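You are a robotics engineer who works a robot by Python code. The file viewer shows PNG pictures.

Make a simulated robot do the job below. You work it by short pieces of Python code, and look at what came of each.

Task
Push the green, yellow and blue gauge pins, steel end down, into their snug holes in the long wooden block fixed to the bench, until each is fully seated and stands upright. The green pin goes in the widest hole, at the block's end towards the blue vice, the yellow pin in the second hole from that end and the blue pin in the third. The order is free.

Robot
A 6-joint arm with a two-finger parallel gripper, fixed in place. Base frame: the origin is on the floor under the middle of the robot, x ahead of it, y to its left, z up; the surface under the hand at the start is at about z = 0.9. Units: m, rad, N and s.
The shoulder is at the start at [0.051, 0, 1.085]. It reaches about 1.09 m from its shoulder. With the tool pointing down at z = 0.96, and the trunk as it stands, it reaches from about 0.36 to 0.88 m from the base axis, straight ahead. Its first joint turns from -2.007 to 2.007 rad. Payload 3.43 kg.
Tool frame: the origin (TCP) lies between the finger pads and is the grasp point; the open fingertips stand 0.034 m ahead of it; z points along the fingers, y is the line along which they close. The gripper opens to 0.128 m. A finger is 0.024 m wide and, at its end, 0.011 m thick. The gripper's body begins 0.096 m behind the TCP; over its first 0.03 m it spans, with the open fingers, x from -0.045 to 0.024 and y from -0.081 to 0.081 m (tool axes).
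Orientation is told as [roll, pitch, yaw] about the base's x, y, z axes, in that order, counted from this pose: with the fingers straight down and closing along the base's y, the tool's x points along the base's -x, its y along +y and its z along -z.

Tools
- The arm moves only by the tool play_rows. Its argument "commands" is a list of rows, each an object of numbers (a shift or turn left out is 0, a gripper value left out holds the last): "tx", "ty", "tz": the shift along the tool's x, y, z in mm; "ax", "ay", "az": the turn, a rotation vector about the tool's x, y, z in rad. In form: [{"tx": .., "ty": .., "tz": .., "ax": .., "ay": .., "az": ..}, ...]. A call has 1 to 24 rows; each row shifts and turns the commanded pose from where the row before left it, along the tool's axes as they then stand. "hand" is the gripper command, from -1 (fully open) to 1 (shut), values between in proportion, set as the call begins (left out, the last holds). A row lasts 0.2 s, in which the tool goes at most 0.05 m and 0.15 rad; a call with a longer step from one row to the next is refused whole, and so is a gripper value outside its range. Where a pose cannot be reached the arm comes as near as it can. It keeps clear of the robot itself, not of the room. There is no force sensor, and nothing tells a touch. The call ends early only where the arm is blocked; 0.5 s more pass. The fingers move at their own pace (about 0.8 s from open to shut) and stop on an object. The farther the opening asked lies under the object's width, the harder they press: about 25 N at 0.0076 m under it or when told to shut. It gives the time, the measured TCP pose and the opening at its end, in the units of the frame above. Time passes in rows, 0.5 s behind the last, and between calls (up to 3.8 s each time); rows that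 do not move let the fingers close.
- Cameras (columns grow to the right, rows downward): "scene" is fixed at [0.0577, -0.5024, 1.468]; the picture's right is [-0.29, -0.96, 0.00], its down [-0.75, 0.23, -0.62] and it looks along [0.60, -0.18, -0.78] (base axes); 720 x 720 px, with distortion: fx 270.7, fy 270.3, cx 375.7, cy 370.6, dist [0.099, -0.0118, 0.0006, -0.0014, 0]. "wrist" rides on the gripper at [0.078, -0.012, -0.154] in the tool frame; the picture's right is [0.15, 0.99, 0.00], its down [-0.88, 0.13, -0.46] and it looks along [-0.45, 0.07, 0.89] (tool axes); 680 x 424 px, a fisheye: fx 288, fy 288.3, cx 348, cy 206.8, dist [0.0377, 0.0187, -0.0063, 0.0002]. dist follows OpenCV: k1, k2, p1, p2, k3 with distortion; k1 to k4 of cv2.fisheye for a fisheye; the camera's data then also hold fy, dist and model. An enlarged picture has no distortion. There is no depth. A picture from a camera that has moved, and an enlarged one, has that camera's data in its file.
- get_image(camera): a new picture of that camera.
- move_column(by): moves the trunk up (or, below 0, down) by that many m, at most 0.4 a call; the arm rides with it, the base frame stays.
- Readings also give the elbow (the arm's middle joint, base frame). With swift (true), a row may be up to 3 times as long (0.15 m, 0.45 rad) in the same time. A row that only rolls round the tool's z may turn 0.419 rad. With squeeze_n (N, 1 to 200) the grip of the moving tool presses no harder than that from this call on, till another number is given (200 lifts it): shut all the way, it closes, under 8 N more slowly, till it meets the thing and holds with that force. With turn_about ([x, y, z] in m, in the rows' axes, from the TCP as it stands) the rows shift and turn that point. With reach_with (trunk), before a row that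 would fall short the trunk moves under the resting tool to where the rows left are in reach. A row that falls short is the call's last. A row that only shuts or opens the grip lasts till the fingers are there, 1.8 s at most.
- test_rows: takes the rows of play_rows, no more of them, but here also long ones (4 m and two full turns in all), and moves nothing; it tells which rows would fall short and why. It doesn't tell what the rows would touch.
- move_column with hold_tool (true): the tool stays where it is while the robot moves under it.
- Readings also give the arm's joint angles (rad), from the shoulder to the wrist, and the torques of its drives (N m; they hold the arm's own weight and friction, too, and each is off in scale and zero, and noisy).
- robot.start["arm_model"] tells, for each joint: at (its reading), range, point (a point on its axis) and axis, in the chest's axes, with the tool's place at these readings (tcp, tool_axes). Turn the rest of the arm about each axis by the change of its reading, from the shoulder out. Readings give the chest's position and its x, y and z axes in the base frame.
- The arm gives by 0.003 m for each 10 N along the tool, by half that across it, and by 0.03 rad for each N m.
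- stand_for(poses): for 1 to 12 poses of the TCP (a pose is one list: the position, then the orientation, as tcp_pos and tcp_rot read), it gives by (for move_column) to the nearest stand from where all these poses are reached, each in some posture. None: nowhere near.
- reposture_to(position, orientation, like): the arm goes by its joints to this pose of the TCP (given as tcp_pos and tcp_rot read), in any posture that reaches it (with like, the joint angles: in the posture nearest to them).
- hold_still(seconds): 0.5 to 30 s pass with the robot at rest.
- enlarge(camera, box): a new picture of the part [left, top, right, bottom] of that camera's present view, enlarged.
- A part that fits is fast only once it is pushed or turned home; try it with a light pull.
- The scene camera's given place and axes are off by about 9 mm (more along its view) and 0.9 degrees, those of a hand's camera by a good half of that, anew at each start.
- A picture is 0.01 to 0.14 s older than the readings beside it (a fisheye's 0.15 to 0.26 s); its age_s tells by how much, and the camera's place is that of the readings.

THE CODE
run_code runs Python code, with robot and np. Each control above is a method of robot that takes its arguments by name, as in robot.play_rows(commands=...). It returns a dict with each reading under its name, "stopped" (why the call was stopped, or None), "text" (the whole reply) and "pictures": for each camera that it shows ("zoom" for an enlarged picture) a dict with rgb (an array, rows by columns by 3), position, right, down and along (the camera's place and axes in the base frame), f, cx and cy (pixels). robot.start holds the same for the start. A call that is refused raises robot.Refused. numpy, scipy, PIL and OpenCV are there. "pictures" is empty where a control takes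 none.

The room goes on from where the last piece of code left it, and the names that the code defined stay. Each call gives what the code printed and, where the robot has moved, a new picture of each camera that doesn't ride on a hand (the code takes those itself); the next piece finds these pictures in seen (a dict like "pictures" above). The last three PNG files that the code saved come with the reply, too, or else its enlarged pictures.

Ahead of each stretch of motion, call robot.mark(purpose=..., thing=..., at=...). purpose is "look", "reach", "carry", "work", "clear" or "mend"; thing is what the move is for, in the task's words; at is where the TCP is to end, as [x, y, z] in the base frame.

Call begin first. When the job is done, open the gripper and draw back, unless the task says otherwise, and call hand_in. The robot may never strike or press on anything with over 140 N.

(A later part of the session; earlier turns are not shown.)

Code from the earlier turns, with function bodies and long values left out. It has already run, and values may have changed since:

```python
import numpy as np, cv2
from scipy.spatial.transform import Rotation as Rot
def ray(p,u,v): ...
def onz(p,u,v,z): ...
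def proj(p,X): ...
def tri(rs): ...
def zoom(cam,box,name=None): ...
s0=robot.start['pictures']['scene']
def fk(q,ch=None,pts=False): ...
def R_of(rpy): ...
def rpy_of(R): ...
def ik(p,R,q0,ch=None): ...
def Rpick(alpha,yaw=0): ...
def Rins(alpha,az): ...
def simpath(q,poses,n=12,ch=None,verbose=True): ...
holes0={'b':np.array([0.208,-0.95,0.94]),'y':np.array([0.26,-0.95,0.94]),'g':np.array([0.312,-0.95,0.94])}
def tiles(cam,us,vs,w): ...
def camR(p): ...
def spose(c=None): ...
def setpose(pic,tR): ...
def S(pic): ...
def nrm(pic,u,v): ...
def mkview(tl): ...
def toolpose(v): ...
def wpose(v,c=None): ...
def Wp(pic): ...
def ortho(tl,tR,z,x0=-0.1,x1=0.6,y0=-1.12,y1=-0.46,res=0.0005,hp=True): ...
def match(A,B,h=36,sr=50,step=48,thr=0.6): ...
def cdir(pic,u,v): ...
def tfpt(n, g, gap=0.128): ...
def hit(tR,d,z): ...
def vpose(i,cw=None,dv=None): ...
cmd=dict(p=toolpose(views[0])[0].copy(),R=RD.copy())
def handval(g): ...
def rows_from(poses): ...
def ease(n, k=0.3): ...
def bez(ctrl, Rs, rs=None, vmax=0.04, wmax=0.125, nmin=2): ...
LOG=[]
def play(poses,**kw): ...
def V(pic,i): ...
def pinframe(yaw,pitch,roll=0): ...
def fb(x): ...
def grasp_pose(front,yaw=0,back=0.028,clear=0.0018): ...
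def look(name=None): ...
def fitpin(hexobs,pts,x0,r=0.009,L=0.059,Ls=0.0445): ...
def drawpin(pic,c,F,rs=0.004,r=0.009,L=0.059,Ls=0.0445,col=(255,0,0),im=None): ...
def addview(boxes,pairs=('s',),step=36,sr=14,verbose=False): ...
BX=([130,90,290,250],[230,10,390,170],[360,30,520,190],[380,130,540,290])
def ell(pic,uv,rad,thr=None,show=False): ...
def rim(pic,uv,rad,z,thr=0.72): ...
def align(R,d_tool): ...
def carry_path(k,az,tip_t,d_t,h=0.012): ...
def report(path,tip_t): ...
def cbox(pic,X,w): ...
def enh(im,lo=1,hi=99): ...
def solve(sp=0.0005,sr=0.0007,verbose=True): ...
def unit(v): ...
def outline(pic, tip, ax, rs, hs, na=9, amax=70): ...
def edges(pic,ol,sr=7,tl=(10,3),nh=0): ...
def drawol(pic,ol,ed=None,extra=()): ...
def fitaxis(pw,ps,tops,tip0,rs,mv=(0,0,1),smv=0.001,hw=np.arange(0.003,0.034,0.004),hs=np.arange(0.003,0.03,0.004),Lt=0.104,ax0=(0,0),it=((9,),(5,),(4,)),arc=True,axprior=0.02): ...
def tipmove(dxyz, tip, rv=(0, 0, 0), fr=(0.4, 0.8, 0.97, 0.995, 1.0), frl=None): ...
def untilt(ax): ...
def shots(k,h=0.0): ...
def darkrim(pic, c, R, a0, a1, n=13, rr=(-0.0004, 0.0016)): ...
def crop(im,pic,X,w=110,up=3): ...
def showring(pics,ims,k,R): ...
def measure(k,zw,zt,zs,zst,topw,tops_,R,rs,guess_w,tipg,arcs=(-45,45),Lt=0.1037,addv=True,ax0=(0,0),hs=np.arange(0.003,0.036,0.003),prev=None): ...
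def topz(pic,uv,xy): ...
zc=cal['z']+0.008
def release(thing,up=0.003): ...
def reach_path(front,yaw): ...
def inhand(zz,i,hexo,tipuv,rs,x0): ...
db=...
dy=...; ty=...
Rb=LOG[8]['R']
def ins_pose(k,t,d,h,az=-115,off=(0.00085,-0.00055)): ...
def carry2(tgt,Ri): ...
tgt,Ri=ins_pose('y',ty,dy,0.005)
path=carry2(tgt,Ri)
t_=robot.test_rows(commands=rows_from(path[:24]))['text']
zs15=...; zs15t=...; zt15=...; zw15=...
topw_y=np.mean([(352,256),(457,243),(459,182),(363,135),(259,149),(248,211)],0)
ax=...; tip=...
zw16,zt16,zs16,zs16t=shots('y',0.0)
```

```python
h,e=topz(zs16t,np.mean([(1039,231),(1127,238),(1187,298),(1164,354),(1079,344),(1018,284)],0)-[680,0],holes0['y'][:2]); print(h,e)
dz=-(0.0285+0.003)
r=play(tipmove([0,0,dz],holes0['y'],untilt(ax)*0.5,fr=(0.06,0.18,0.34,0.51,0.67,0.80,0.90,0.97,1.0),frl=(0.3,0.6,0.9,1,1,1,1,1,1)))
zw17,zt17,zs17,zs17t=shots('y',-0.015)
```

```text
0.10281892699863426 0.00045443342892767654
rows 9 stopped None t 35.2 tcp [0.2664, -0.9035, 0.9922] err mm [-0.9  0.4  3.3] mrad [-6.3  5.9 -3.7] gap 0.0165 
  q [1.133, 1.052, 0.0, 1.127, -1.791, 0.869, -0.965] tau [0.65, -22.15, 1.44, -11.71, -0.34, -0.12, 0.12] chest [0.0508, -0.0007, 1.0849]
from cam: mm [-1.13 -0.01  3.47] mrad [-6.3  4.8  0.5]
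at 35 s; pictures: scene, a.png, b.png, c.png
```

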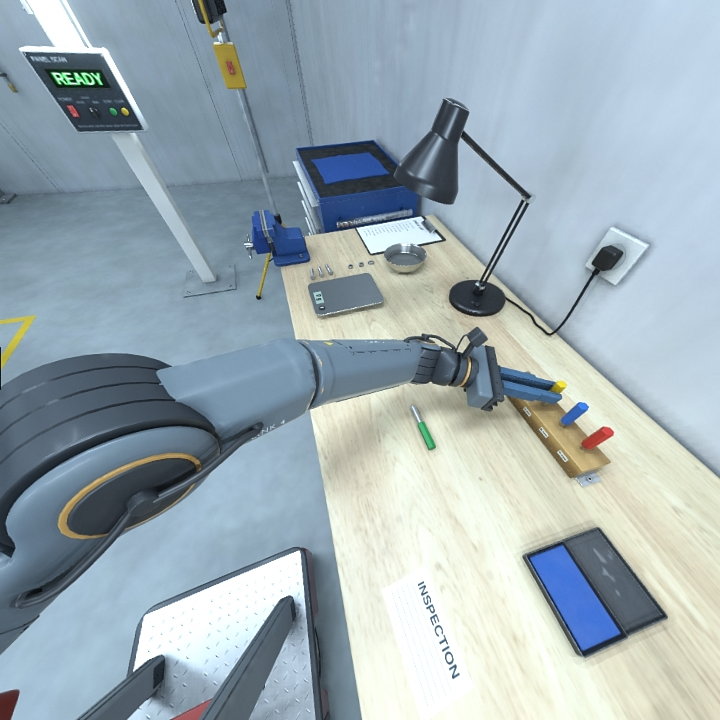

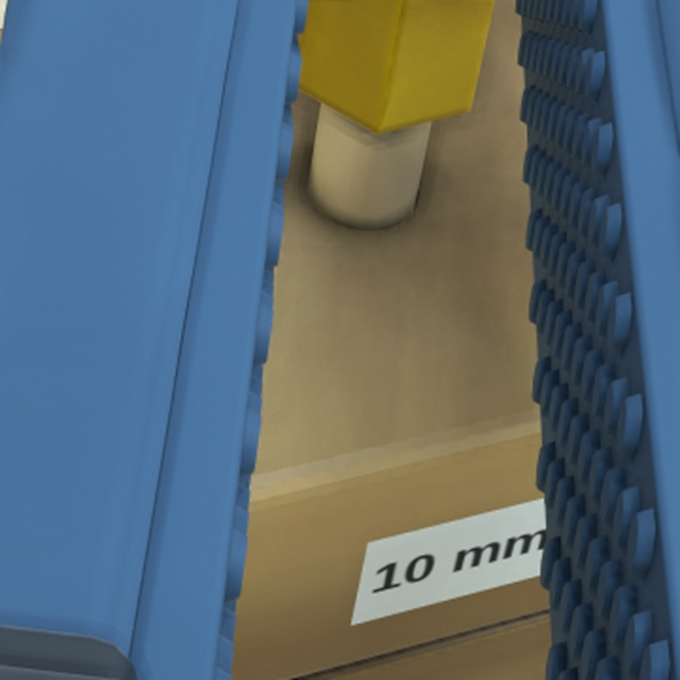

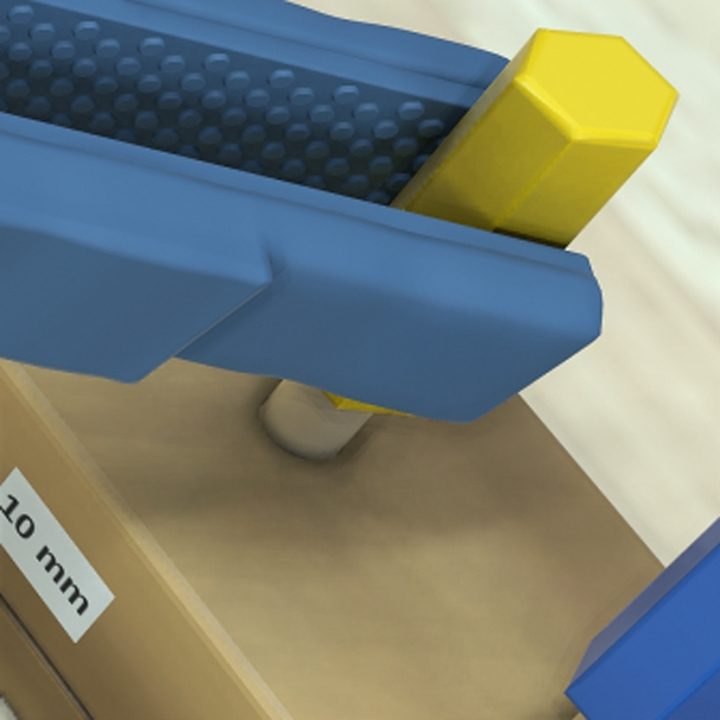

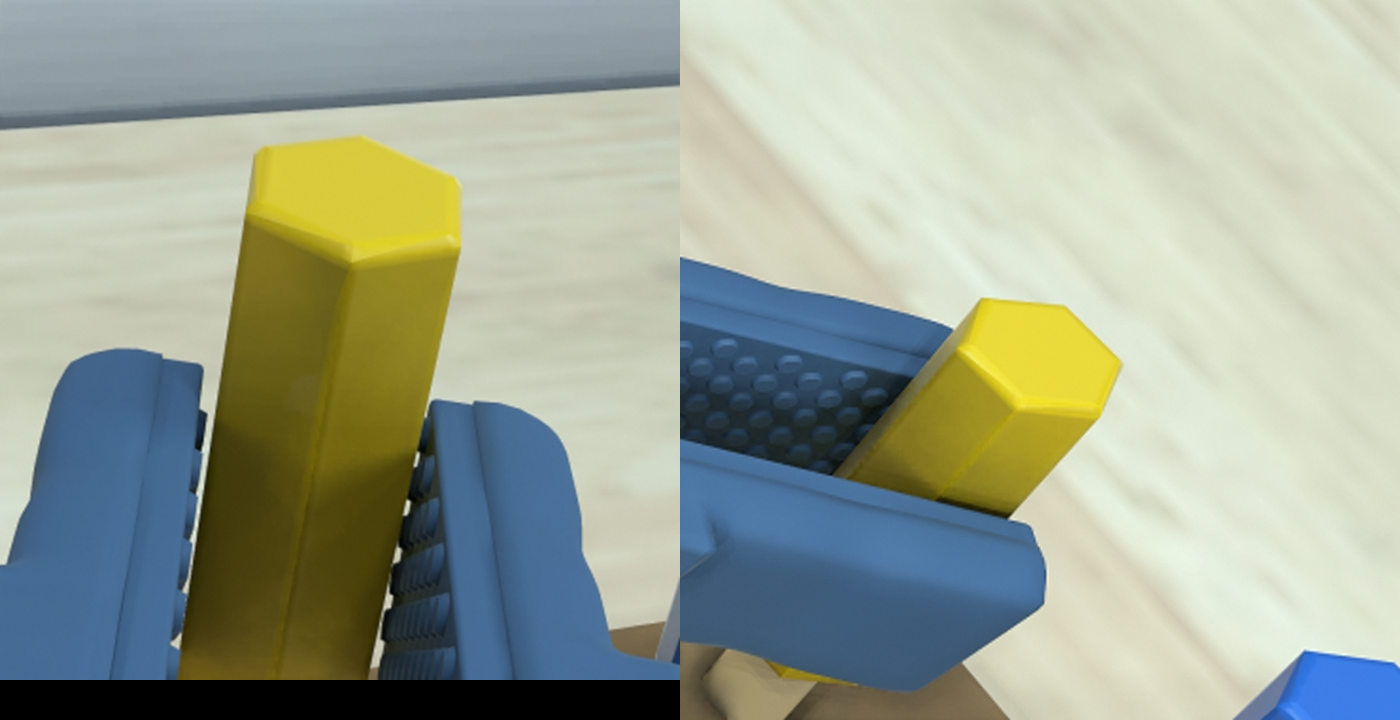

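```python
h,e=topz(zs17t,np.mean([(981,298),(1065,304),(1124,364),(1101,415),(1016,408),(959,347)],0)-[680,0],holes0['y'][:2]); print('yellow top',h,e)
if h<0.0750:
    r=release('yellow gauge pin')
    zs18=zoom('scene',cbox(S(s0),holes0['b']+[0.01,0,0.04],110),'a.png'); zg2=zoom('scene',[392,395,457,460],'b.png')
```

```text
yellow top 0.07404865807253891 0.00017333153300453226
rows 7 stopped None t 37.1 tcp [0.2805, -0.872, 1.0092] err mm [-1.1  1.1  0.9] mrad [2.3 2.9 1.5] gap 0.0418 
  q [1.098, 0.974, 0.0, 1.239, -1.784, 0.899, -0.937] tau [0.83, -24.21, 0.41, -15.09, -1.07, 0.62, -0.07] chest [0.0509, -0.001, 1.0848]
at 37 s; pictures: scene, a.png, b.png
```

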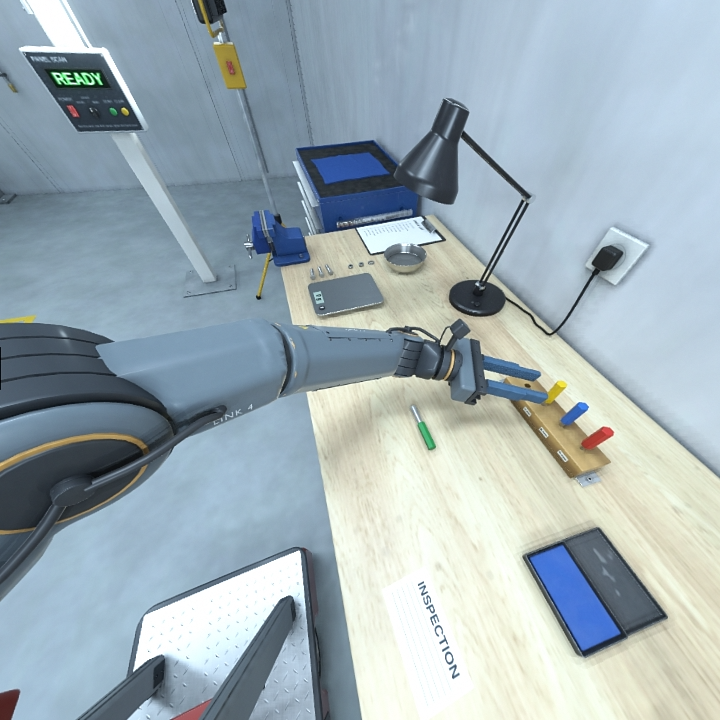

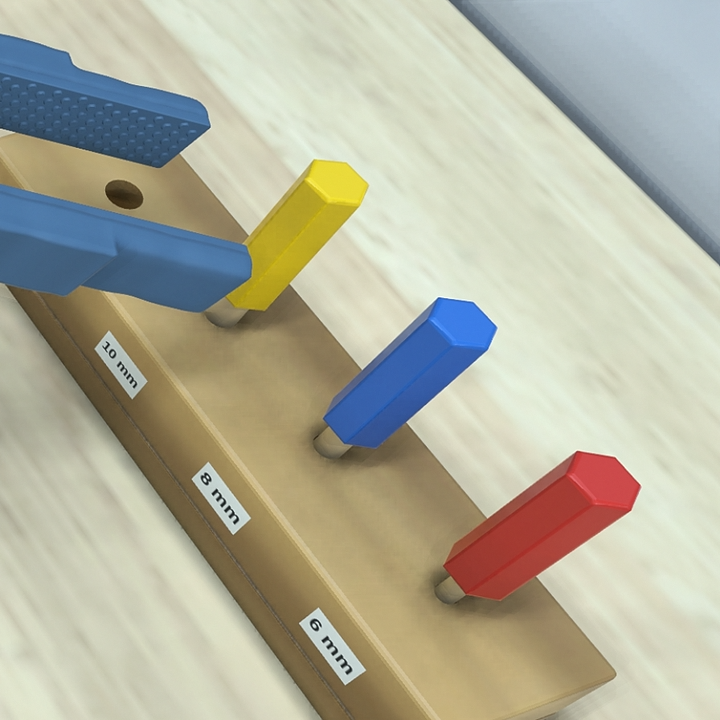

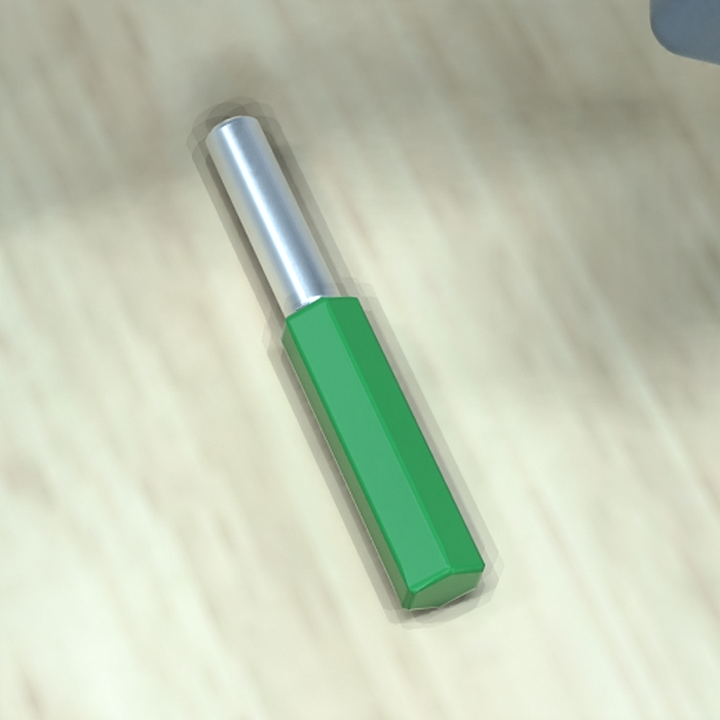

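```python
path,gp,gR=reach_path([0.3044,-0.6768,zc],0.0); print(len(path),gp); report(path,np.array([0,0,0.034]))
t_=robot.test_rows(commands=rows_from(path[:24]))['text']; print(t_)
if len(path)<=24 and 'every row' in t_:
    robot.mark(purpose='reach',thing='green gauge pin',at=[float(x) for x in gp])
    r=play(path); w=look(); z19=zoom('wrist',[285,125,415,255],'a.png')
```

```text
22 [ 0.269  -0.6768  0.9376]
tcp [ 0.284 -0.868  1.01 ] tip [ 0.27  -0.898  1.002] step 6 0.0 [ 1.09  0.96  1.26 -1.79  0.91 -0.93]
tcp [ 0.287 -0.86   1.012] tip [ 0.273 -0.889  1.003] step 9 0.022 [ 1.08  0.95  1.27 -1.76  0.91 -0.93]
tcp [ 0.289 -0.851  1.014] tip [ 0.275 -0.88   1.004] step 9 0.053 [ 1.07  0.93  1.28 -1.69  0.91 -0.95]
tcp [ 0.292 -0.841  1.016] tip [ 0.277 -0.869  1.004] step 11 0.073 [ 1.06  0.91  1.28 -1.59  0.9  -0.98]
tcp [ 0.293 -0.829  1.018] tip [ 0.278 -0.856  1.004] step 12 0.094 [ 1.06  0.88  1.28 -1.47  0.9  -1.02]
tcp [ 0.294 -0.817  1.02 ] tip [ 0.279 -0.842  1.003] step 13 0.114 [ 1.06  0.86  1.27 -1.32  0.9  -1.07]
tcp [ 0.294 -0.804  1.021] tip [ 0.279 -0.827  1.002] step 13 0.126 [ 1.06  0.83  1.26 -1.16  0.91 -1.13]
tcp [ 0.294 -0.792  1.023] tip [ 0.279 -0.813  1.   ] step 12 0.127 [ 1.07  0.81  1.24 -1.01  0.92 -1.18]
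tcp [ 0.293 -0.781  1.024] tip [ 0.279 -0.8    0.999] step 12 0.128 [ 1.08  0.79  1.22 -0.85  0.94 -1.23]
tcp [ 0.291 -0.769  1.024] tip [ 0.279 -0.786  0.997] step 11 0.128 [ 1.1   0.78  1.21 -0.71  0.96 -1.28]
tcp [ 0.289 -0.758  1.024] tip [ 0.279 -0.773  0.995] step 11 0.128 [ 1.12  0.76  1.2  -0.57  0.99 -1.31]
tcp [ 0.287 -0.747  1.024] tip [ 0.279 -0.759  0.993] step 11 0.128 [ 1.15  0.75  1.19 -0.44  1.01 -1.34]
tcp [ 0.285 -0.736  1.024] tip [ 0.279 -0.745  0.991] step 12 0.128 [ 1.18  0.74  1.19 -0.31  1.03 -1.37]
tcp [ 0.282 -0.724  1.022] tip [ 0.279 -0.732  0.989] step 12 0.127 [ 1.21  0.72  1.2  -0.19  1.06 -1.39]
tcp [ 0.279 -0.713  1.019] tip [ 0.278 -0.718  0.985] step 13 0.126 [ 1.24  0.71  1.22 -0.07  1.07 -1.4 ]
tcp [ 0.275 -0.7    1.013] tip [ 0.278 -0.704  0.979] step 14 0.125 [ 1.27  0.7   1.25  0.05  1.08 -1.42]
tcp [ 0.272 -0.69   1.004] tip [ 0.277 -0.692  0.97 ] step 14 0.112 [ 1.31  0.69  1.29  0.15  1.08 -1.44]
tcp [ 0.27  -0.683  0.992] tip [ 0.278 -0.684  0.958] step 14 0.09 [ 1.33  0.7   1.31  0.24  1.07 -1.46]
tcp [ 0.269 -0.679  0.974] tip [ 0.278 -0.679  0.941] step 18 0.037 [ 1.34  0.71  1.34  0.28  1.05 -1.48]
tcp [ 0.269 -0.677  0.956] tip [ 0.277 -0.677  0.923] step 18 0.0 [ 1.34  0.73  1.36  0.28  1.01 -1.49]
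tcp [ 0.269 -0.677  0.944] tip [ 0.277 -0.677  0.911] step 12 0.0 [ 1.34  0.74  1.37  0.29  0.99 -1.49]
tcp [ 0.269 -0.677  0.938] tip [ 0.277 -0.677  0.905] step 6 0.0 [ 1.34  0.74  1.38  0.29  0.98 -1.5 ]
every row is in reach
rows 22 stopped None t 41.8 tcp [0.2678, -0.6758, 0.9371] err mm [-1.2  1.  -0.5] mrad [-0.   0.3  3. ] gap 0.0418 
  q [1.342, 0.745, 0.0, 1.377, 0.286, 0.984, -1.499] tau [0.24, -21.6, 1.37, -14.65, 0.3, -0.05, -0.1] chest [0.0509, -0.001, 1.0848]
from cam: mm [-0.68  1.87 -0.23] mrad [0.7 0.7 2.5]
at 42 s; pictures: scene, a.png
```

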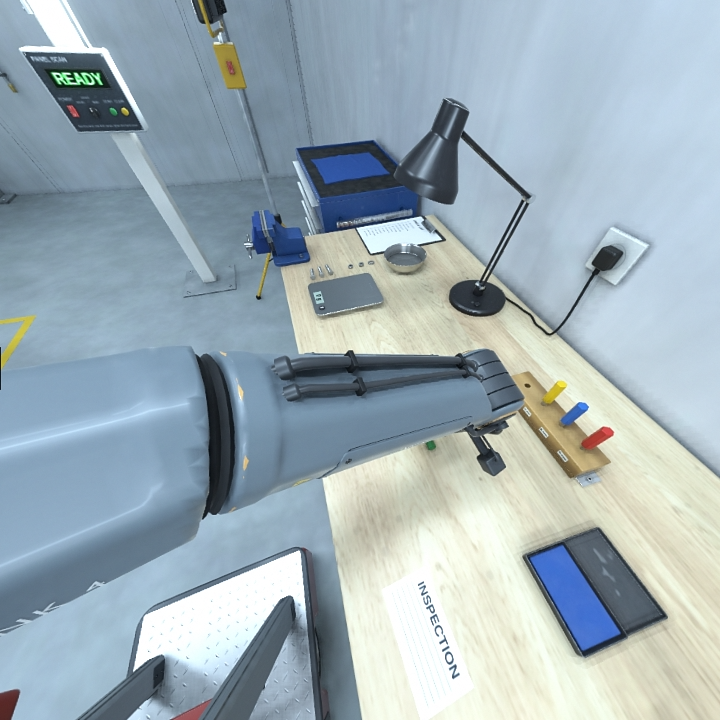

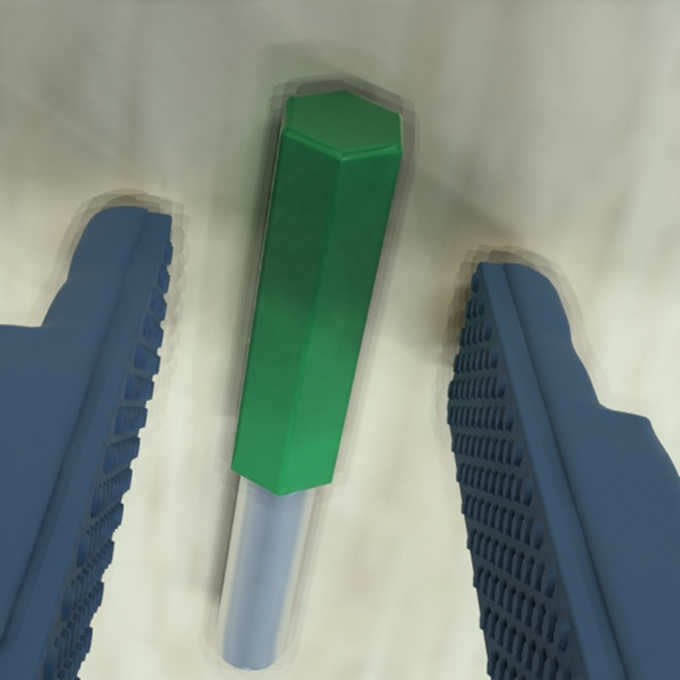

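```python
r=play([(cmd['p'].copy(),cmd['R'].copy())],hand=1.0)
w=look(); z20=zoom('wrist',[285,125,415,255],'a.png')
i20=addview(BX,pairs=('s',0))
```

```text
rows 1 stopped None t 42.9 tcp [0.2678, -0.676, 0.937] err mm [-1.2  0.8 -0.6] mrad [1.  0.3 3.2] gap 0.0169 
  q [1.342, 0.745, 0.0, 1.375, 0.286, 0.986, -1.499] tau [0.99, -21.43, 0.94, -13.93, 0.31, -0.07, 0.03] chest [0.0509, -0.001, 1.0848]
from cam: mm [-0.6   1.64 -0.35] mrad [1.1 0.9 2.6]
view 10 [90, 85] dv [ 0.62 -0.91 -0.51  0.29  0.21 -0.51] z 0.8997924298655082
at 43 s; pictures: scene, a.png
```

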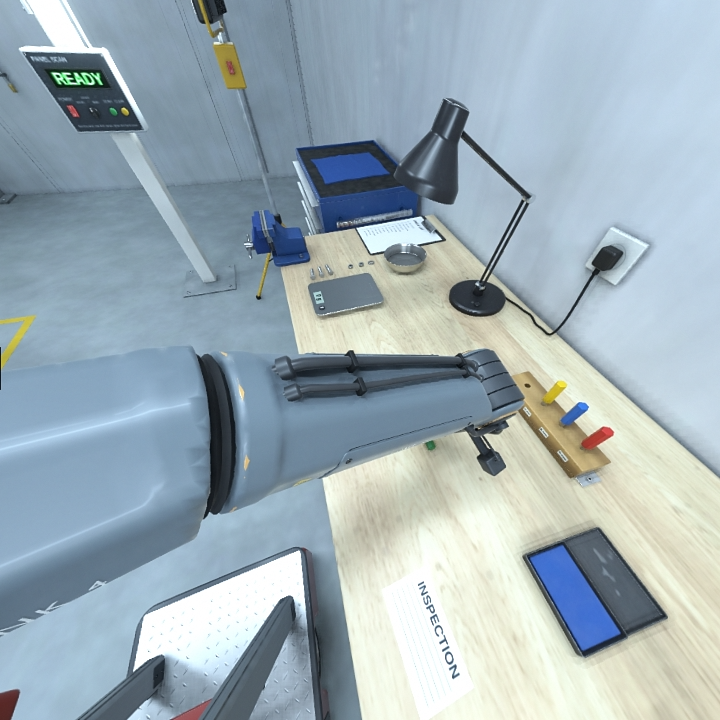

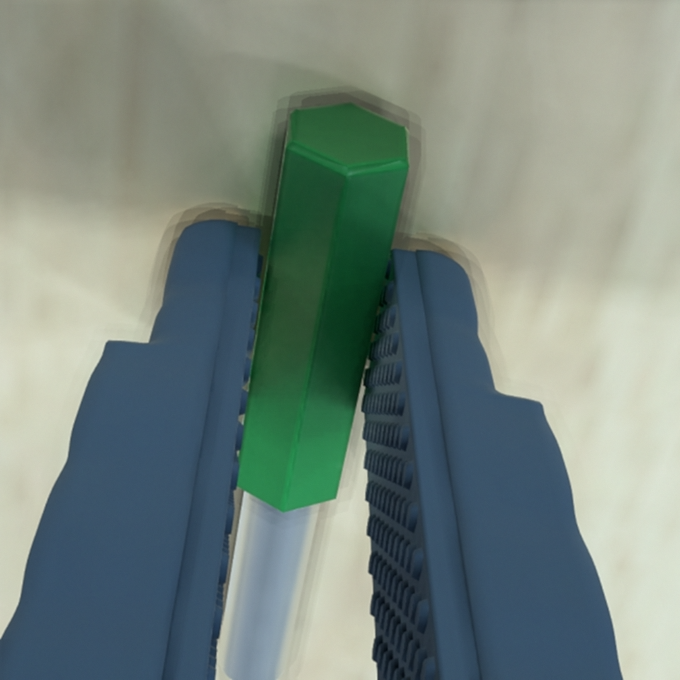

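```python
z20b=zoom('wrist',[305,215,365,275],'a.png'); z20t=zoom('wrist',[315,130,385,200],'b.png')
```

```text
at 43 s; pictures: a.png, b.png
```

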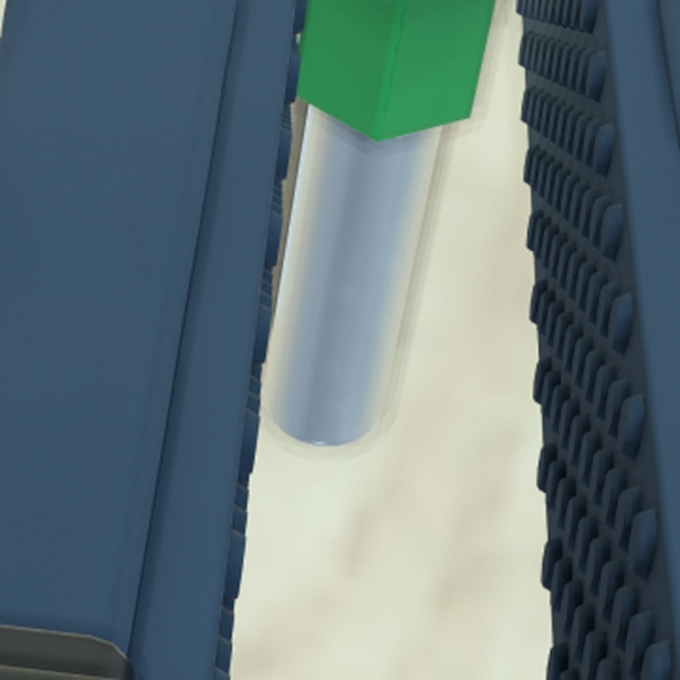

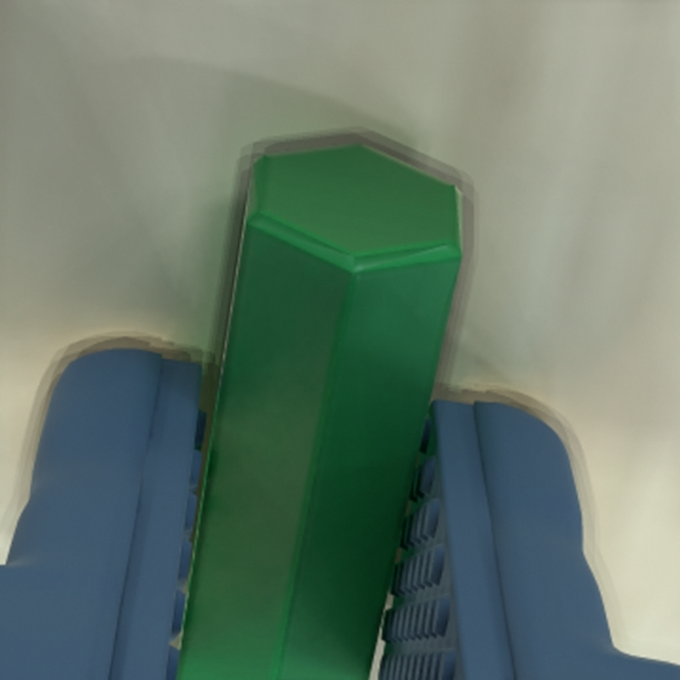

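```python
def conv(pa,uv,pb): return (np.array(uv)-[pa['cx'],pa['cy']])/pa['f']*pb['f']+[pb['cx'],pb['cy']]
tg,dg=inhand(z20,i20,[(0,0,(346,174)),(0,1,(408,164)),(0,2,(407,128)),(0,3,(350,103)),(0,4,(293,111)),(0,5,(287,146)),(1,0,(283,512)),(1,1,(336,498)),(1,5,(238,486))],tuple(conv(z20b,(320,446),z20)),0.006,[0.304,-0.677,0.908,0,0,0])
tgt,Ri=ins_pose('g',tg,dg,0.0052,az=-113,off=(0.0009,-0.0003))
path=carry2(tgt,Ri); print(len(path)); report(path,tg)
t_=robot.test_rows(commands=rows_from(path[:24]))['text']; print(t_)
```

```text
[ 0.3049 -0.6758  0.908   0.003  -0.0061  0.0019] [ 0.8 -1.4 -0.3 -0.4  0.3  1.   0.4  0.8 -1.5  0.1  0.5 -0.7  1.2  1.  -0.4  1.5 -1.9  0.   0.9 -1.9  0.  -0.6]
front [-0.028   0.0002  0.0365] dir [-0.972   0.0009  0.2349] tip [-0.0712  0.0002  0.047 ]
23
tcp [ 0.269 -0.677  0.945] tip [ 0.35  -0.677  0.916] step 7 0.0 [ 1.34  0.74  1.37  0.28  0.99 -1.49]
tcp [ 0.27  -0.679  0.959] tip [ 0.351 -0.679  0.93 ] step 14 0.0 [ 1.34  0.73  1.35  0.28  1.02 -1.48]
tcp [ 0.272 -0.682  0.971] tip [ 0.351 -0.681  0.94 ] step 13 0.054 [ 1.32  0.72  1.34  0.23  1.03 -1.47]
tcp [ 0.275 -0.688  0.984] tip [ 0.352 -0.685  0.948] step 15 0.078 [ 1.3   0.71  1.31  0.15  1.04 -1.44]
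tcp [ 0.279 -0.696  0.997] tip [ 0.353 -0.691  0.955] step 16 0.102 [ 1.27  0.7   1.29  0.06  1.04 -1.42]
tcp [ 0.284 -0.707  1.009] tip [ 0.353 -0.7    0.96 ] step 17 0.125 [ 1.23  0.71  1.25 -0.06  1.04 -1.4 ]
tcp [ 0.289 -0.719  1.019] tip [ 0.353 -0.711  0.964] step 16 0.133 [ 1.2   0.71  1.23 -0.19  1.04 -1.38]
tcp [ 0.293 -0.731  1.028] tip [ 0.351 -0.723  0.965] step 15 0.134 [ 1.16  0.72  1.21 -0.32  1.03 -1.36]
tcp [ 0.297 -0.743  1.035] tip [ 0.348 -0.736  0.967] step 15 0.135 [ 1.13  0.73  1.19 -0.45  1.01 -1.34]
tcp [ 0.301 -0.756  1.041] tip [ 0.345 -0.75   0.968] step 15 0.135 [ 1.1   0.75  1.19 -0.58  1.   -1.32]
tcp [ 0.305 -0.769  1.046] tip [ 0.341 -0.766  0.969] step 14 0.135 [ 1.08  0.76  1.19 -0.72  0.98 -1.3 ]
tcp [ 0.309 -0.782  1.05 ] tip [ 0.337 -0.782  0.97 ] step 15 0.135 [ 1.06  0.78  1.19 -0.86  0.96 -1.27]
tcp [ 0.312 -0.796  1.054] tip [ 0.332 -0.8    0.971] step 15 0.135 [ 1.05  0.8   1.2  -1.01  0.94 -1.24]
tcp [ 0.315 -0.811  1.057] tip [ 0.327 -0.819  0.973] step 16 0.134 [ 1.04  0.82  1.2  -1.16  0.92 -1.2 ]
tcp [ 0.317 -0.828  1.059] tip [ 0.322 -0.841  0.975] step 17 0.132 [ 1.04  0.85  1.2  -1.31  0.91 -1.16]
tcp [ 0.319 -0.845  1.06 ] tip [ 0.317 -0.863  0.977] step 18 0.124 [ 1.04  0.88  1.2  -1.46  0.9  -1.13]
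tcp [ 0.32  -0.862  1.059] tip [ 0.313 -0.884  0.977] step 17 0.1 [ 1.05  0.91  1.18 -1.58  0.89 -1.1 ]
tcp [ 0.32  -0.877  1.056] tip [ 0.309 -0.903  0.975] step 16 0.075 [ 1.06  0.95  1.15 -1.68  0.88 -1.08]
tcp [ 0.318 -0.894  1.047] tip [ 0.307 -0.92   0.966] step 19 0.014 [ 1.07  1.    1.09 -1.69  0.87 -1.1 ]
tcp [ 0.317 -0.902  1.035] tip [ 0.306 -0.928  0.955] step 14 0.0 [ 1.08  1.03  1.05 -1.69  0.86 -1.1 ]
tcp [ 0.316 -0.904  1.028] tip [ 0.305 -0.93   0.948] step 7 0.0 [ 1.08  1.04  1.05 -1.69  0.86 -1.09]
tcp [ 0.316 -0.904  1.027] tip [ 0.305 -0.93   0.947] step 1 0.0 [ 1.08  1.04  1.05 -1.69  0.86 -1.09]
tcp [ 0.316 -0.904  1.027] tip [ 0.305 -0.93   0.947] step 0 0.0 [ 1.08  1.04  1.05 -1.7   0.86 -1.09]
every row is in reach
at 43 s; pictures: scene
```

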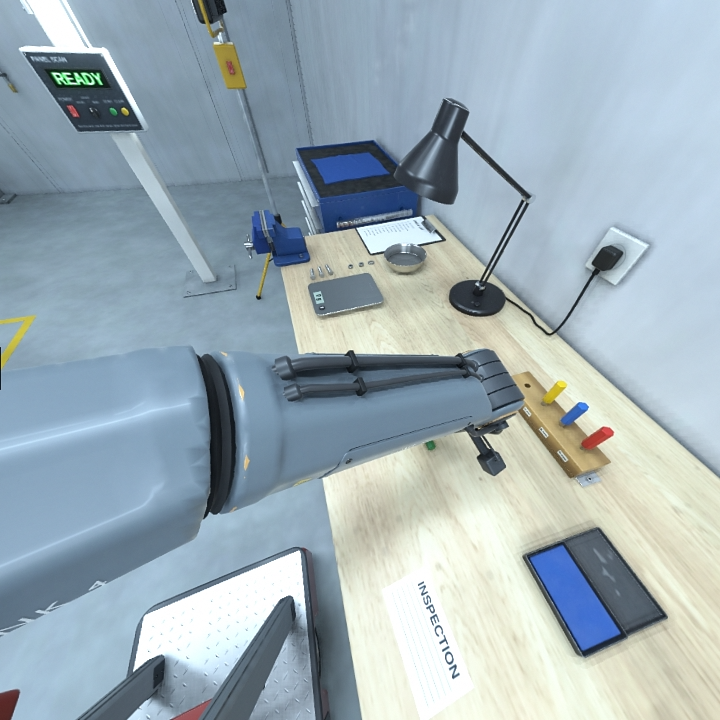

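```python
robot.mark(purpose='carry',thing='green gauge pin',at=[float(x) for x in tgt])
r=play(path); zw21,zt21,zs21,zs21t=shots('g',0.005)
```

```text
rows 23 stopped None t 47.9 tcp [0.3174, -0.9042, 1.0282] err mm [ 1.1 -0.4  1. ] mrad [-1.   1.  -3.6] gap 0.0169 
  q [1.082, 1.049, 0.0, 1.037, -1.686, 0.866, -1.098] tau [0.6, -25.49, 0.68, -15.87, -1.44, 0.52, -0.04] chest [0.0509, -0.001, 1.0848]
from cam: mm [-0.36 -0.66 -0.34] mrad [-1.1  0.1 -4.6]
at 48 s; pictures: scene, a.png, b.png, c.png
```

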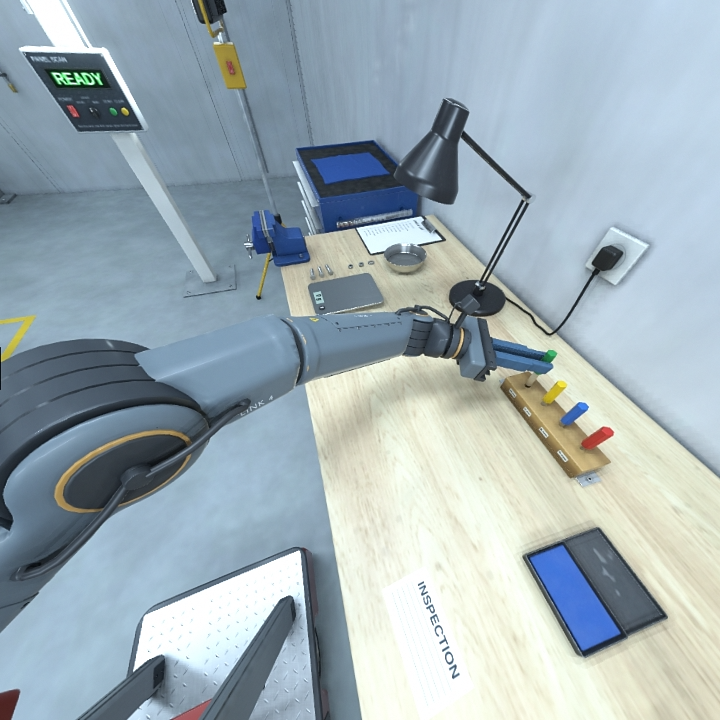

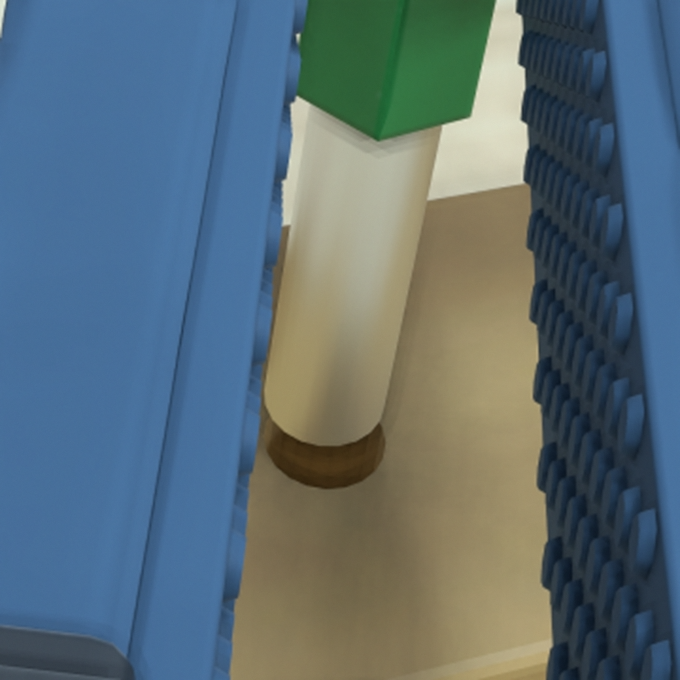

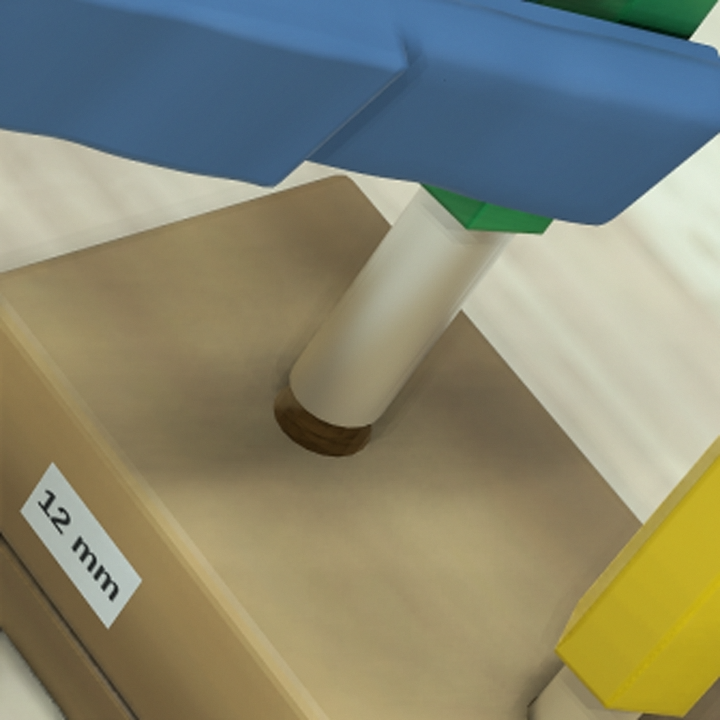

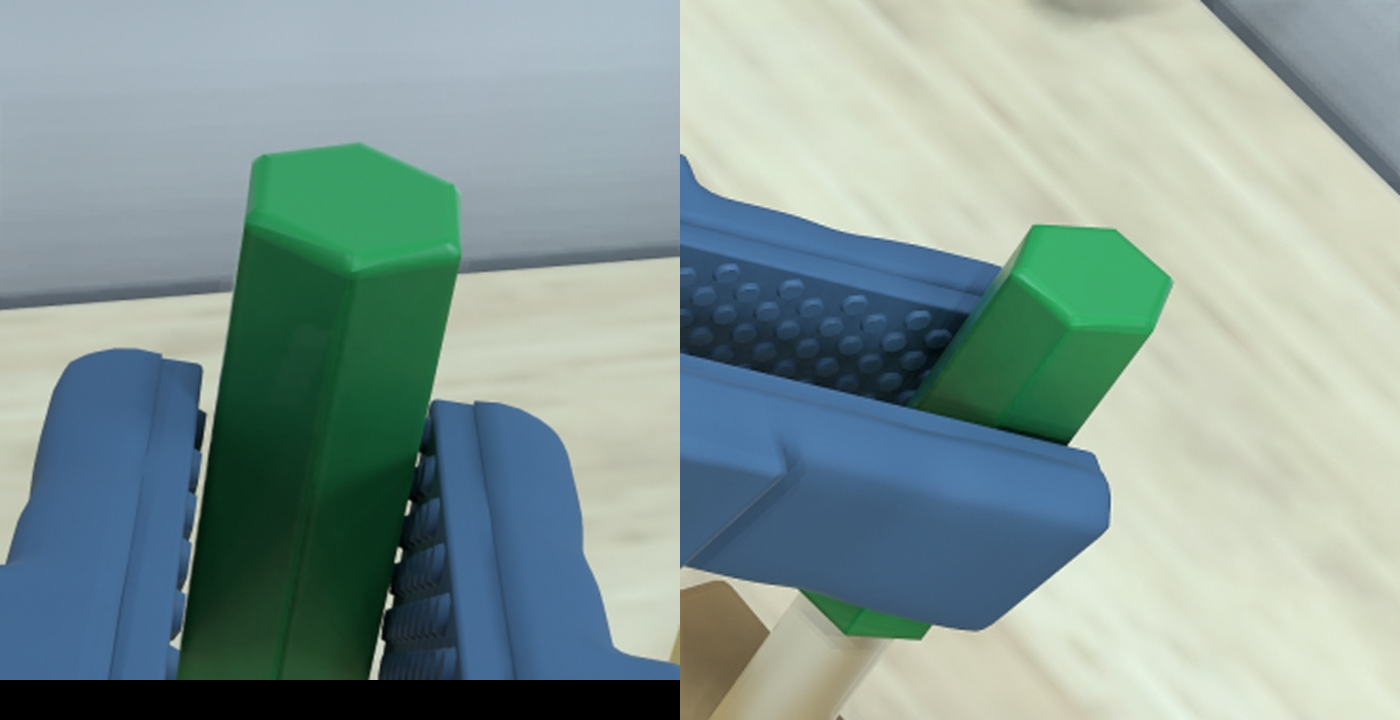

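```python
topw_g=np.mean([(353,265),(455,251),(456,187),(360,143),(259,157),(248,221)],0)
tip,ax=measure('g',zw21,zt21,zs21,zs21t,topw_g,np.mean([(1032,224),(1114,229),(1173,281),(1152,331),(1069,326),(1011,273)],0)-[680,0],0.0061,0.006,(325.5,442),[0.0006,-0.001,0.005],arcs=(-65,65),prev=('s',9))
```

```text
view 11 [91, 66] dv [0.09 0.34 1.12 0.81 0.5  0.19] z 0.8996840395052572
rim res [ 0.03  0.   -0.01  0.01 -0.03  0.04 -0.07  0.06 -0.04 -0.01  0.02 -0.    0.02]
hole seen by wrist - hole mm [-0.0093  0.1423  0.    ] [324.259  439.1403]
tip [ 0.305 -0.93   0.947] tilt mrad [-1.7  3.2] stale mm [ 0.04 -0.11  0.89] L 103.71 dia 11.91 rms 1.26 sd [0.08 0.14 0.18 1.04 1.77]
tip - hole mm [ 0.707  -0.1633  5.5515]
at 48 s; pictures: a.png
```

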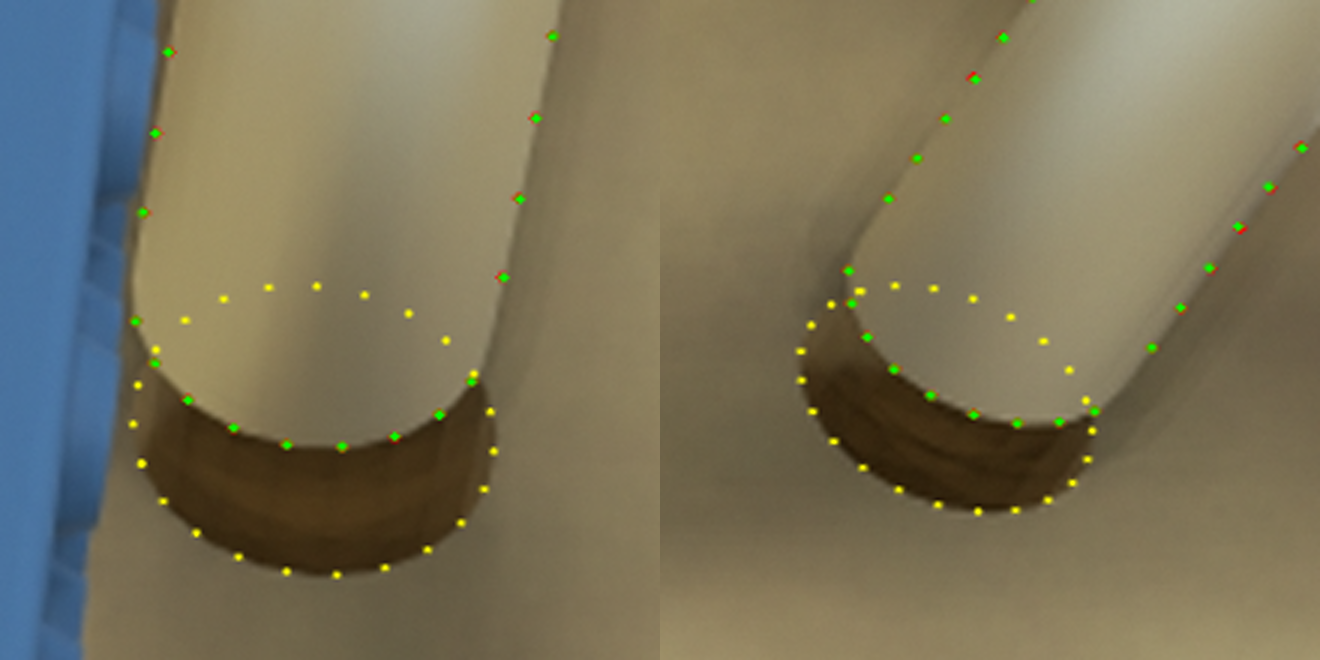

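```python
robot.mark(purpose='work',thing='green gauge pin',at=[float(x) for x in cmd['p']+[-0.0007,0.0002,-0.037]])
r=play(tipmove([-0.0007,0.0002,-0.0066],tip,fr=(0.25,0.48,0.68,0.87,1.0),frl=(0.75,1,1,1,1)))
zw22,zt22,zs22,zs22t=shots('g',0.0)
```

```text
rows 5 stopped None t 48.9 tcp [0.3162, -0.9037, 1.0234] err mm [ 0.6 -0.1  2.8] mrad [-3.9  1.8 -5.7] gap 0.0169 
  q [1.084, 1.052, 0.0, 1.04, -1.698, 0.867, -1.082] tau [-0.46, -23.91, 0.71, -13.73, -0.63, 0.3, -0.13] chest [0.0509, -0.001, 1.0849]
from cam: mm [ 0.42 -0.71  2.21] mrad [-3.3 -0.  -3.1]
at 49 s; pictures: scene, a.png, b.png, c.png
```

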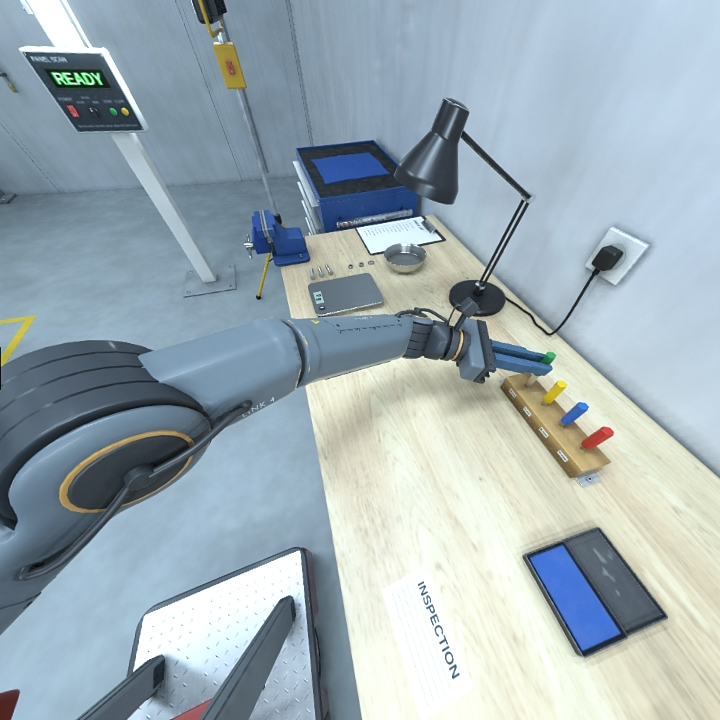

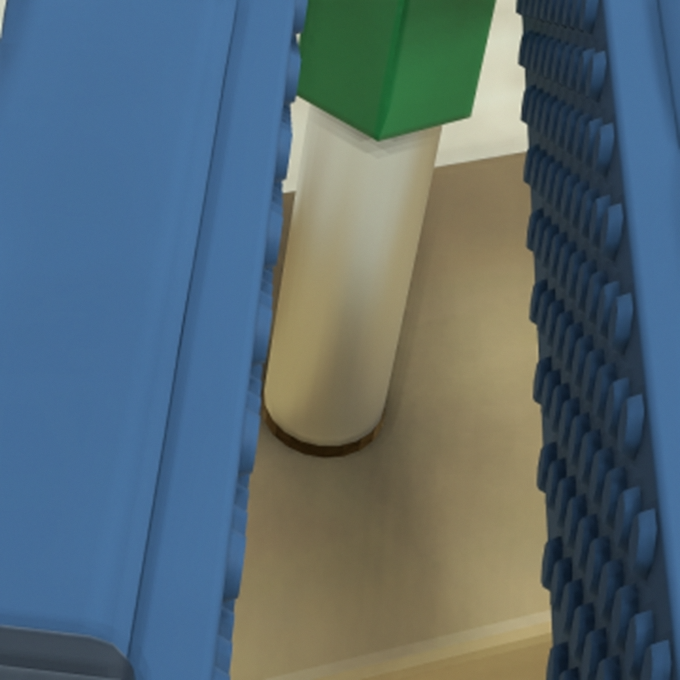

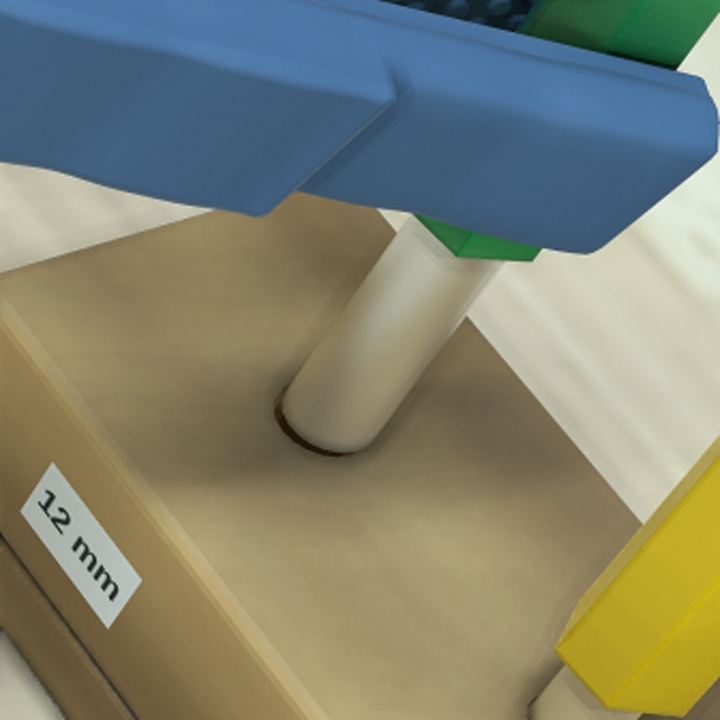

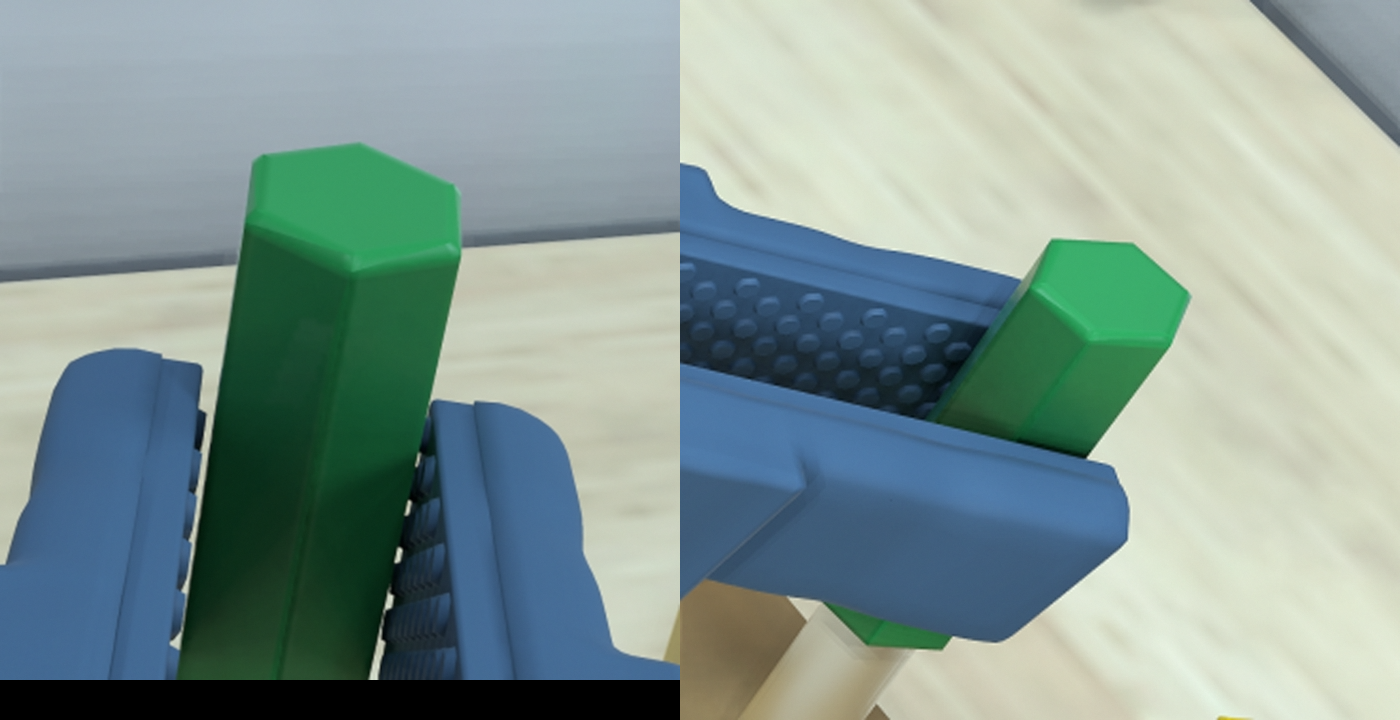

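```python
tip,ax=measure('g',zw22,zt22,zs22,zs22t,topw_g,np.mean([(1051,238),(1133,243),(1191,295),(1169,345),(1087,340),(1030,287)],0)-[680,0],0.0061,0.006,(323,411),[-0.0002,-0.0004,0.001],arcs=(-55,55))
```

```text
view 12 [89, 96] dv [-0.66 -0.45 -0.24  3.33  0.42 -1.15] z 0.8996814557900079
rim res [ 0.73 -0.02 -0.04  0.   -0.02  0.03  0.01  0.02 -0.    0.02 -0.03 -0.   -0.  ]
hole seen by wrist - hole mm [-0.0367  0.1447  0.    ] [322.6168 407.6755]
tip [ 0.3043 -0.9303  0.9423] tilt mrad [-0.6  4.6] stale mm [ 0.04 -0.01  0.05] L 103.69 dia 11.92 rms 0.56 sd [0.07 0.13 0.16 1.06 1.83]
tip - hole mm [-0.2453 -0.5306  0.8779]
at 49 s; pictures: a.png
```

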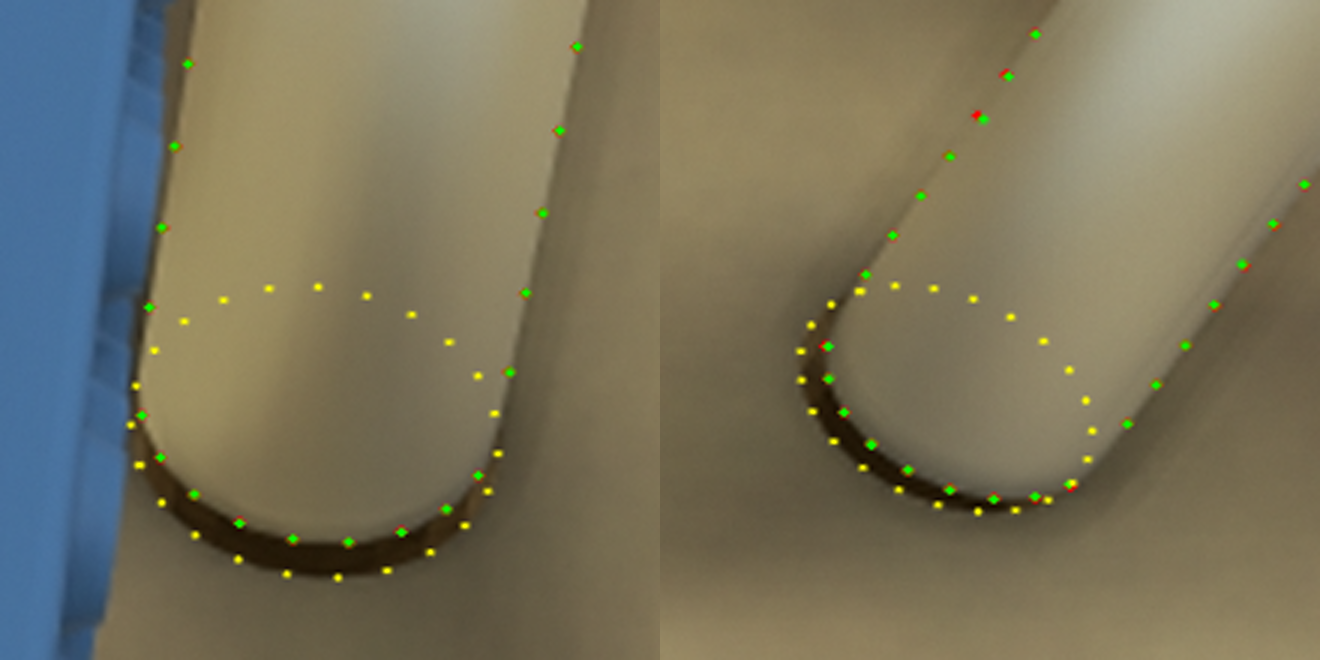

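```python
d=holes0['g']-tip
r=play(tipmove([d[0]*1.4,d[1]*1.4,0.0001],tip,fr=(1,1,1,1),frl=(0.35,0.65,0.88,1)))
zw23,zt23,zs23,zs23t=shots('g',0.0)
```

```text
rows 4 stopped None t 50.4 tcp [0.3161, -0.9024, 1.0212] err mm [0.2 0.5 0.5] mrad [-3.9  1.8 -3.7] gap 0.0169 
  q [1.082, 1.052, 0.0, 1.044, -1.7, 0.869, -1.08] tau [-0.82, -25.88, 0.8, -14.99, -1.42, 0.55, 0.02] chest [0.0509, -0.0011, 1.0848]
from cam: mm [-0.93 -1.18  0.75] mrad [-3.5  0.4 -4.5]
at 50 s; pictures: scene, a.png, b.png, c.png
```

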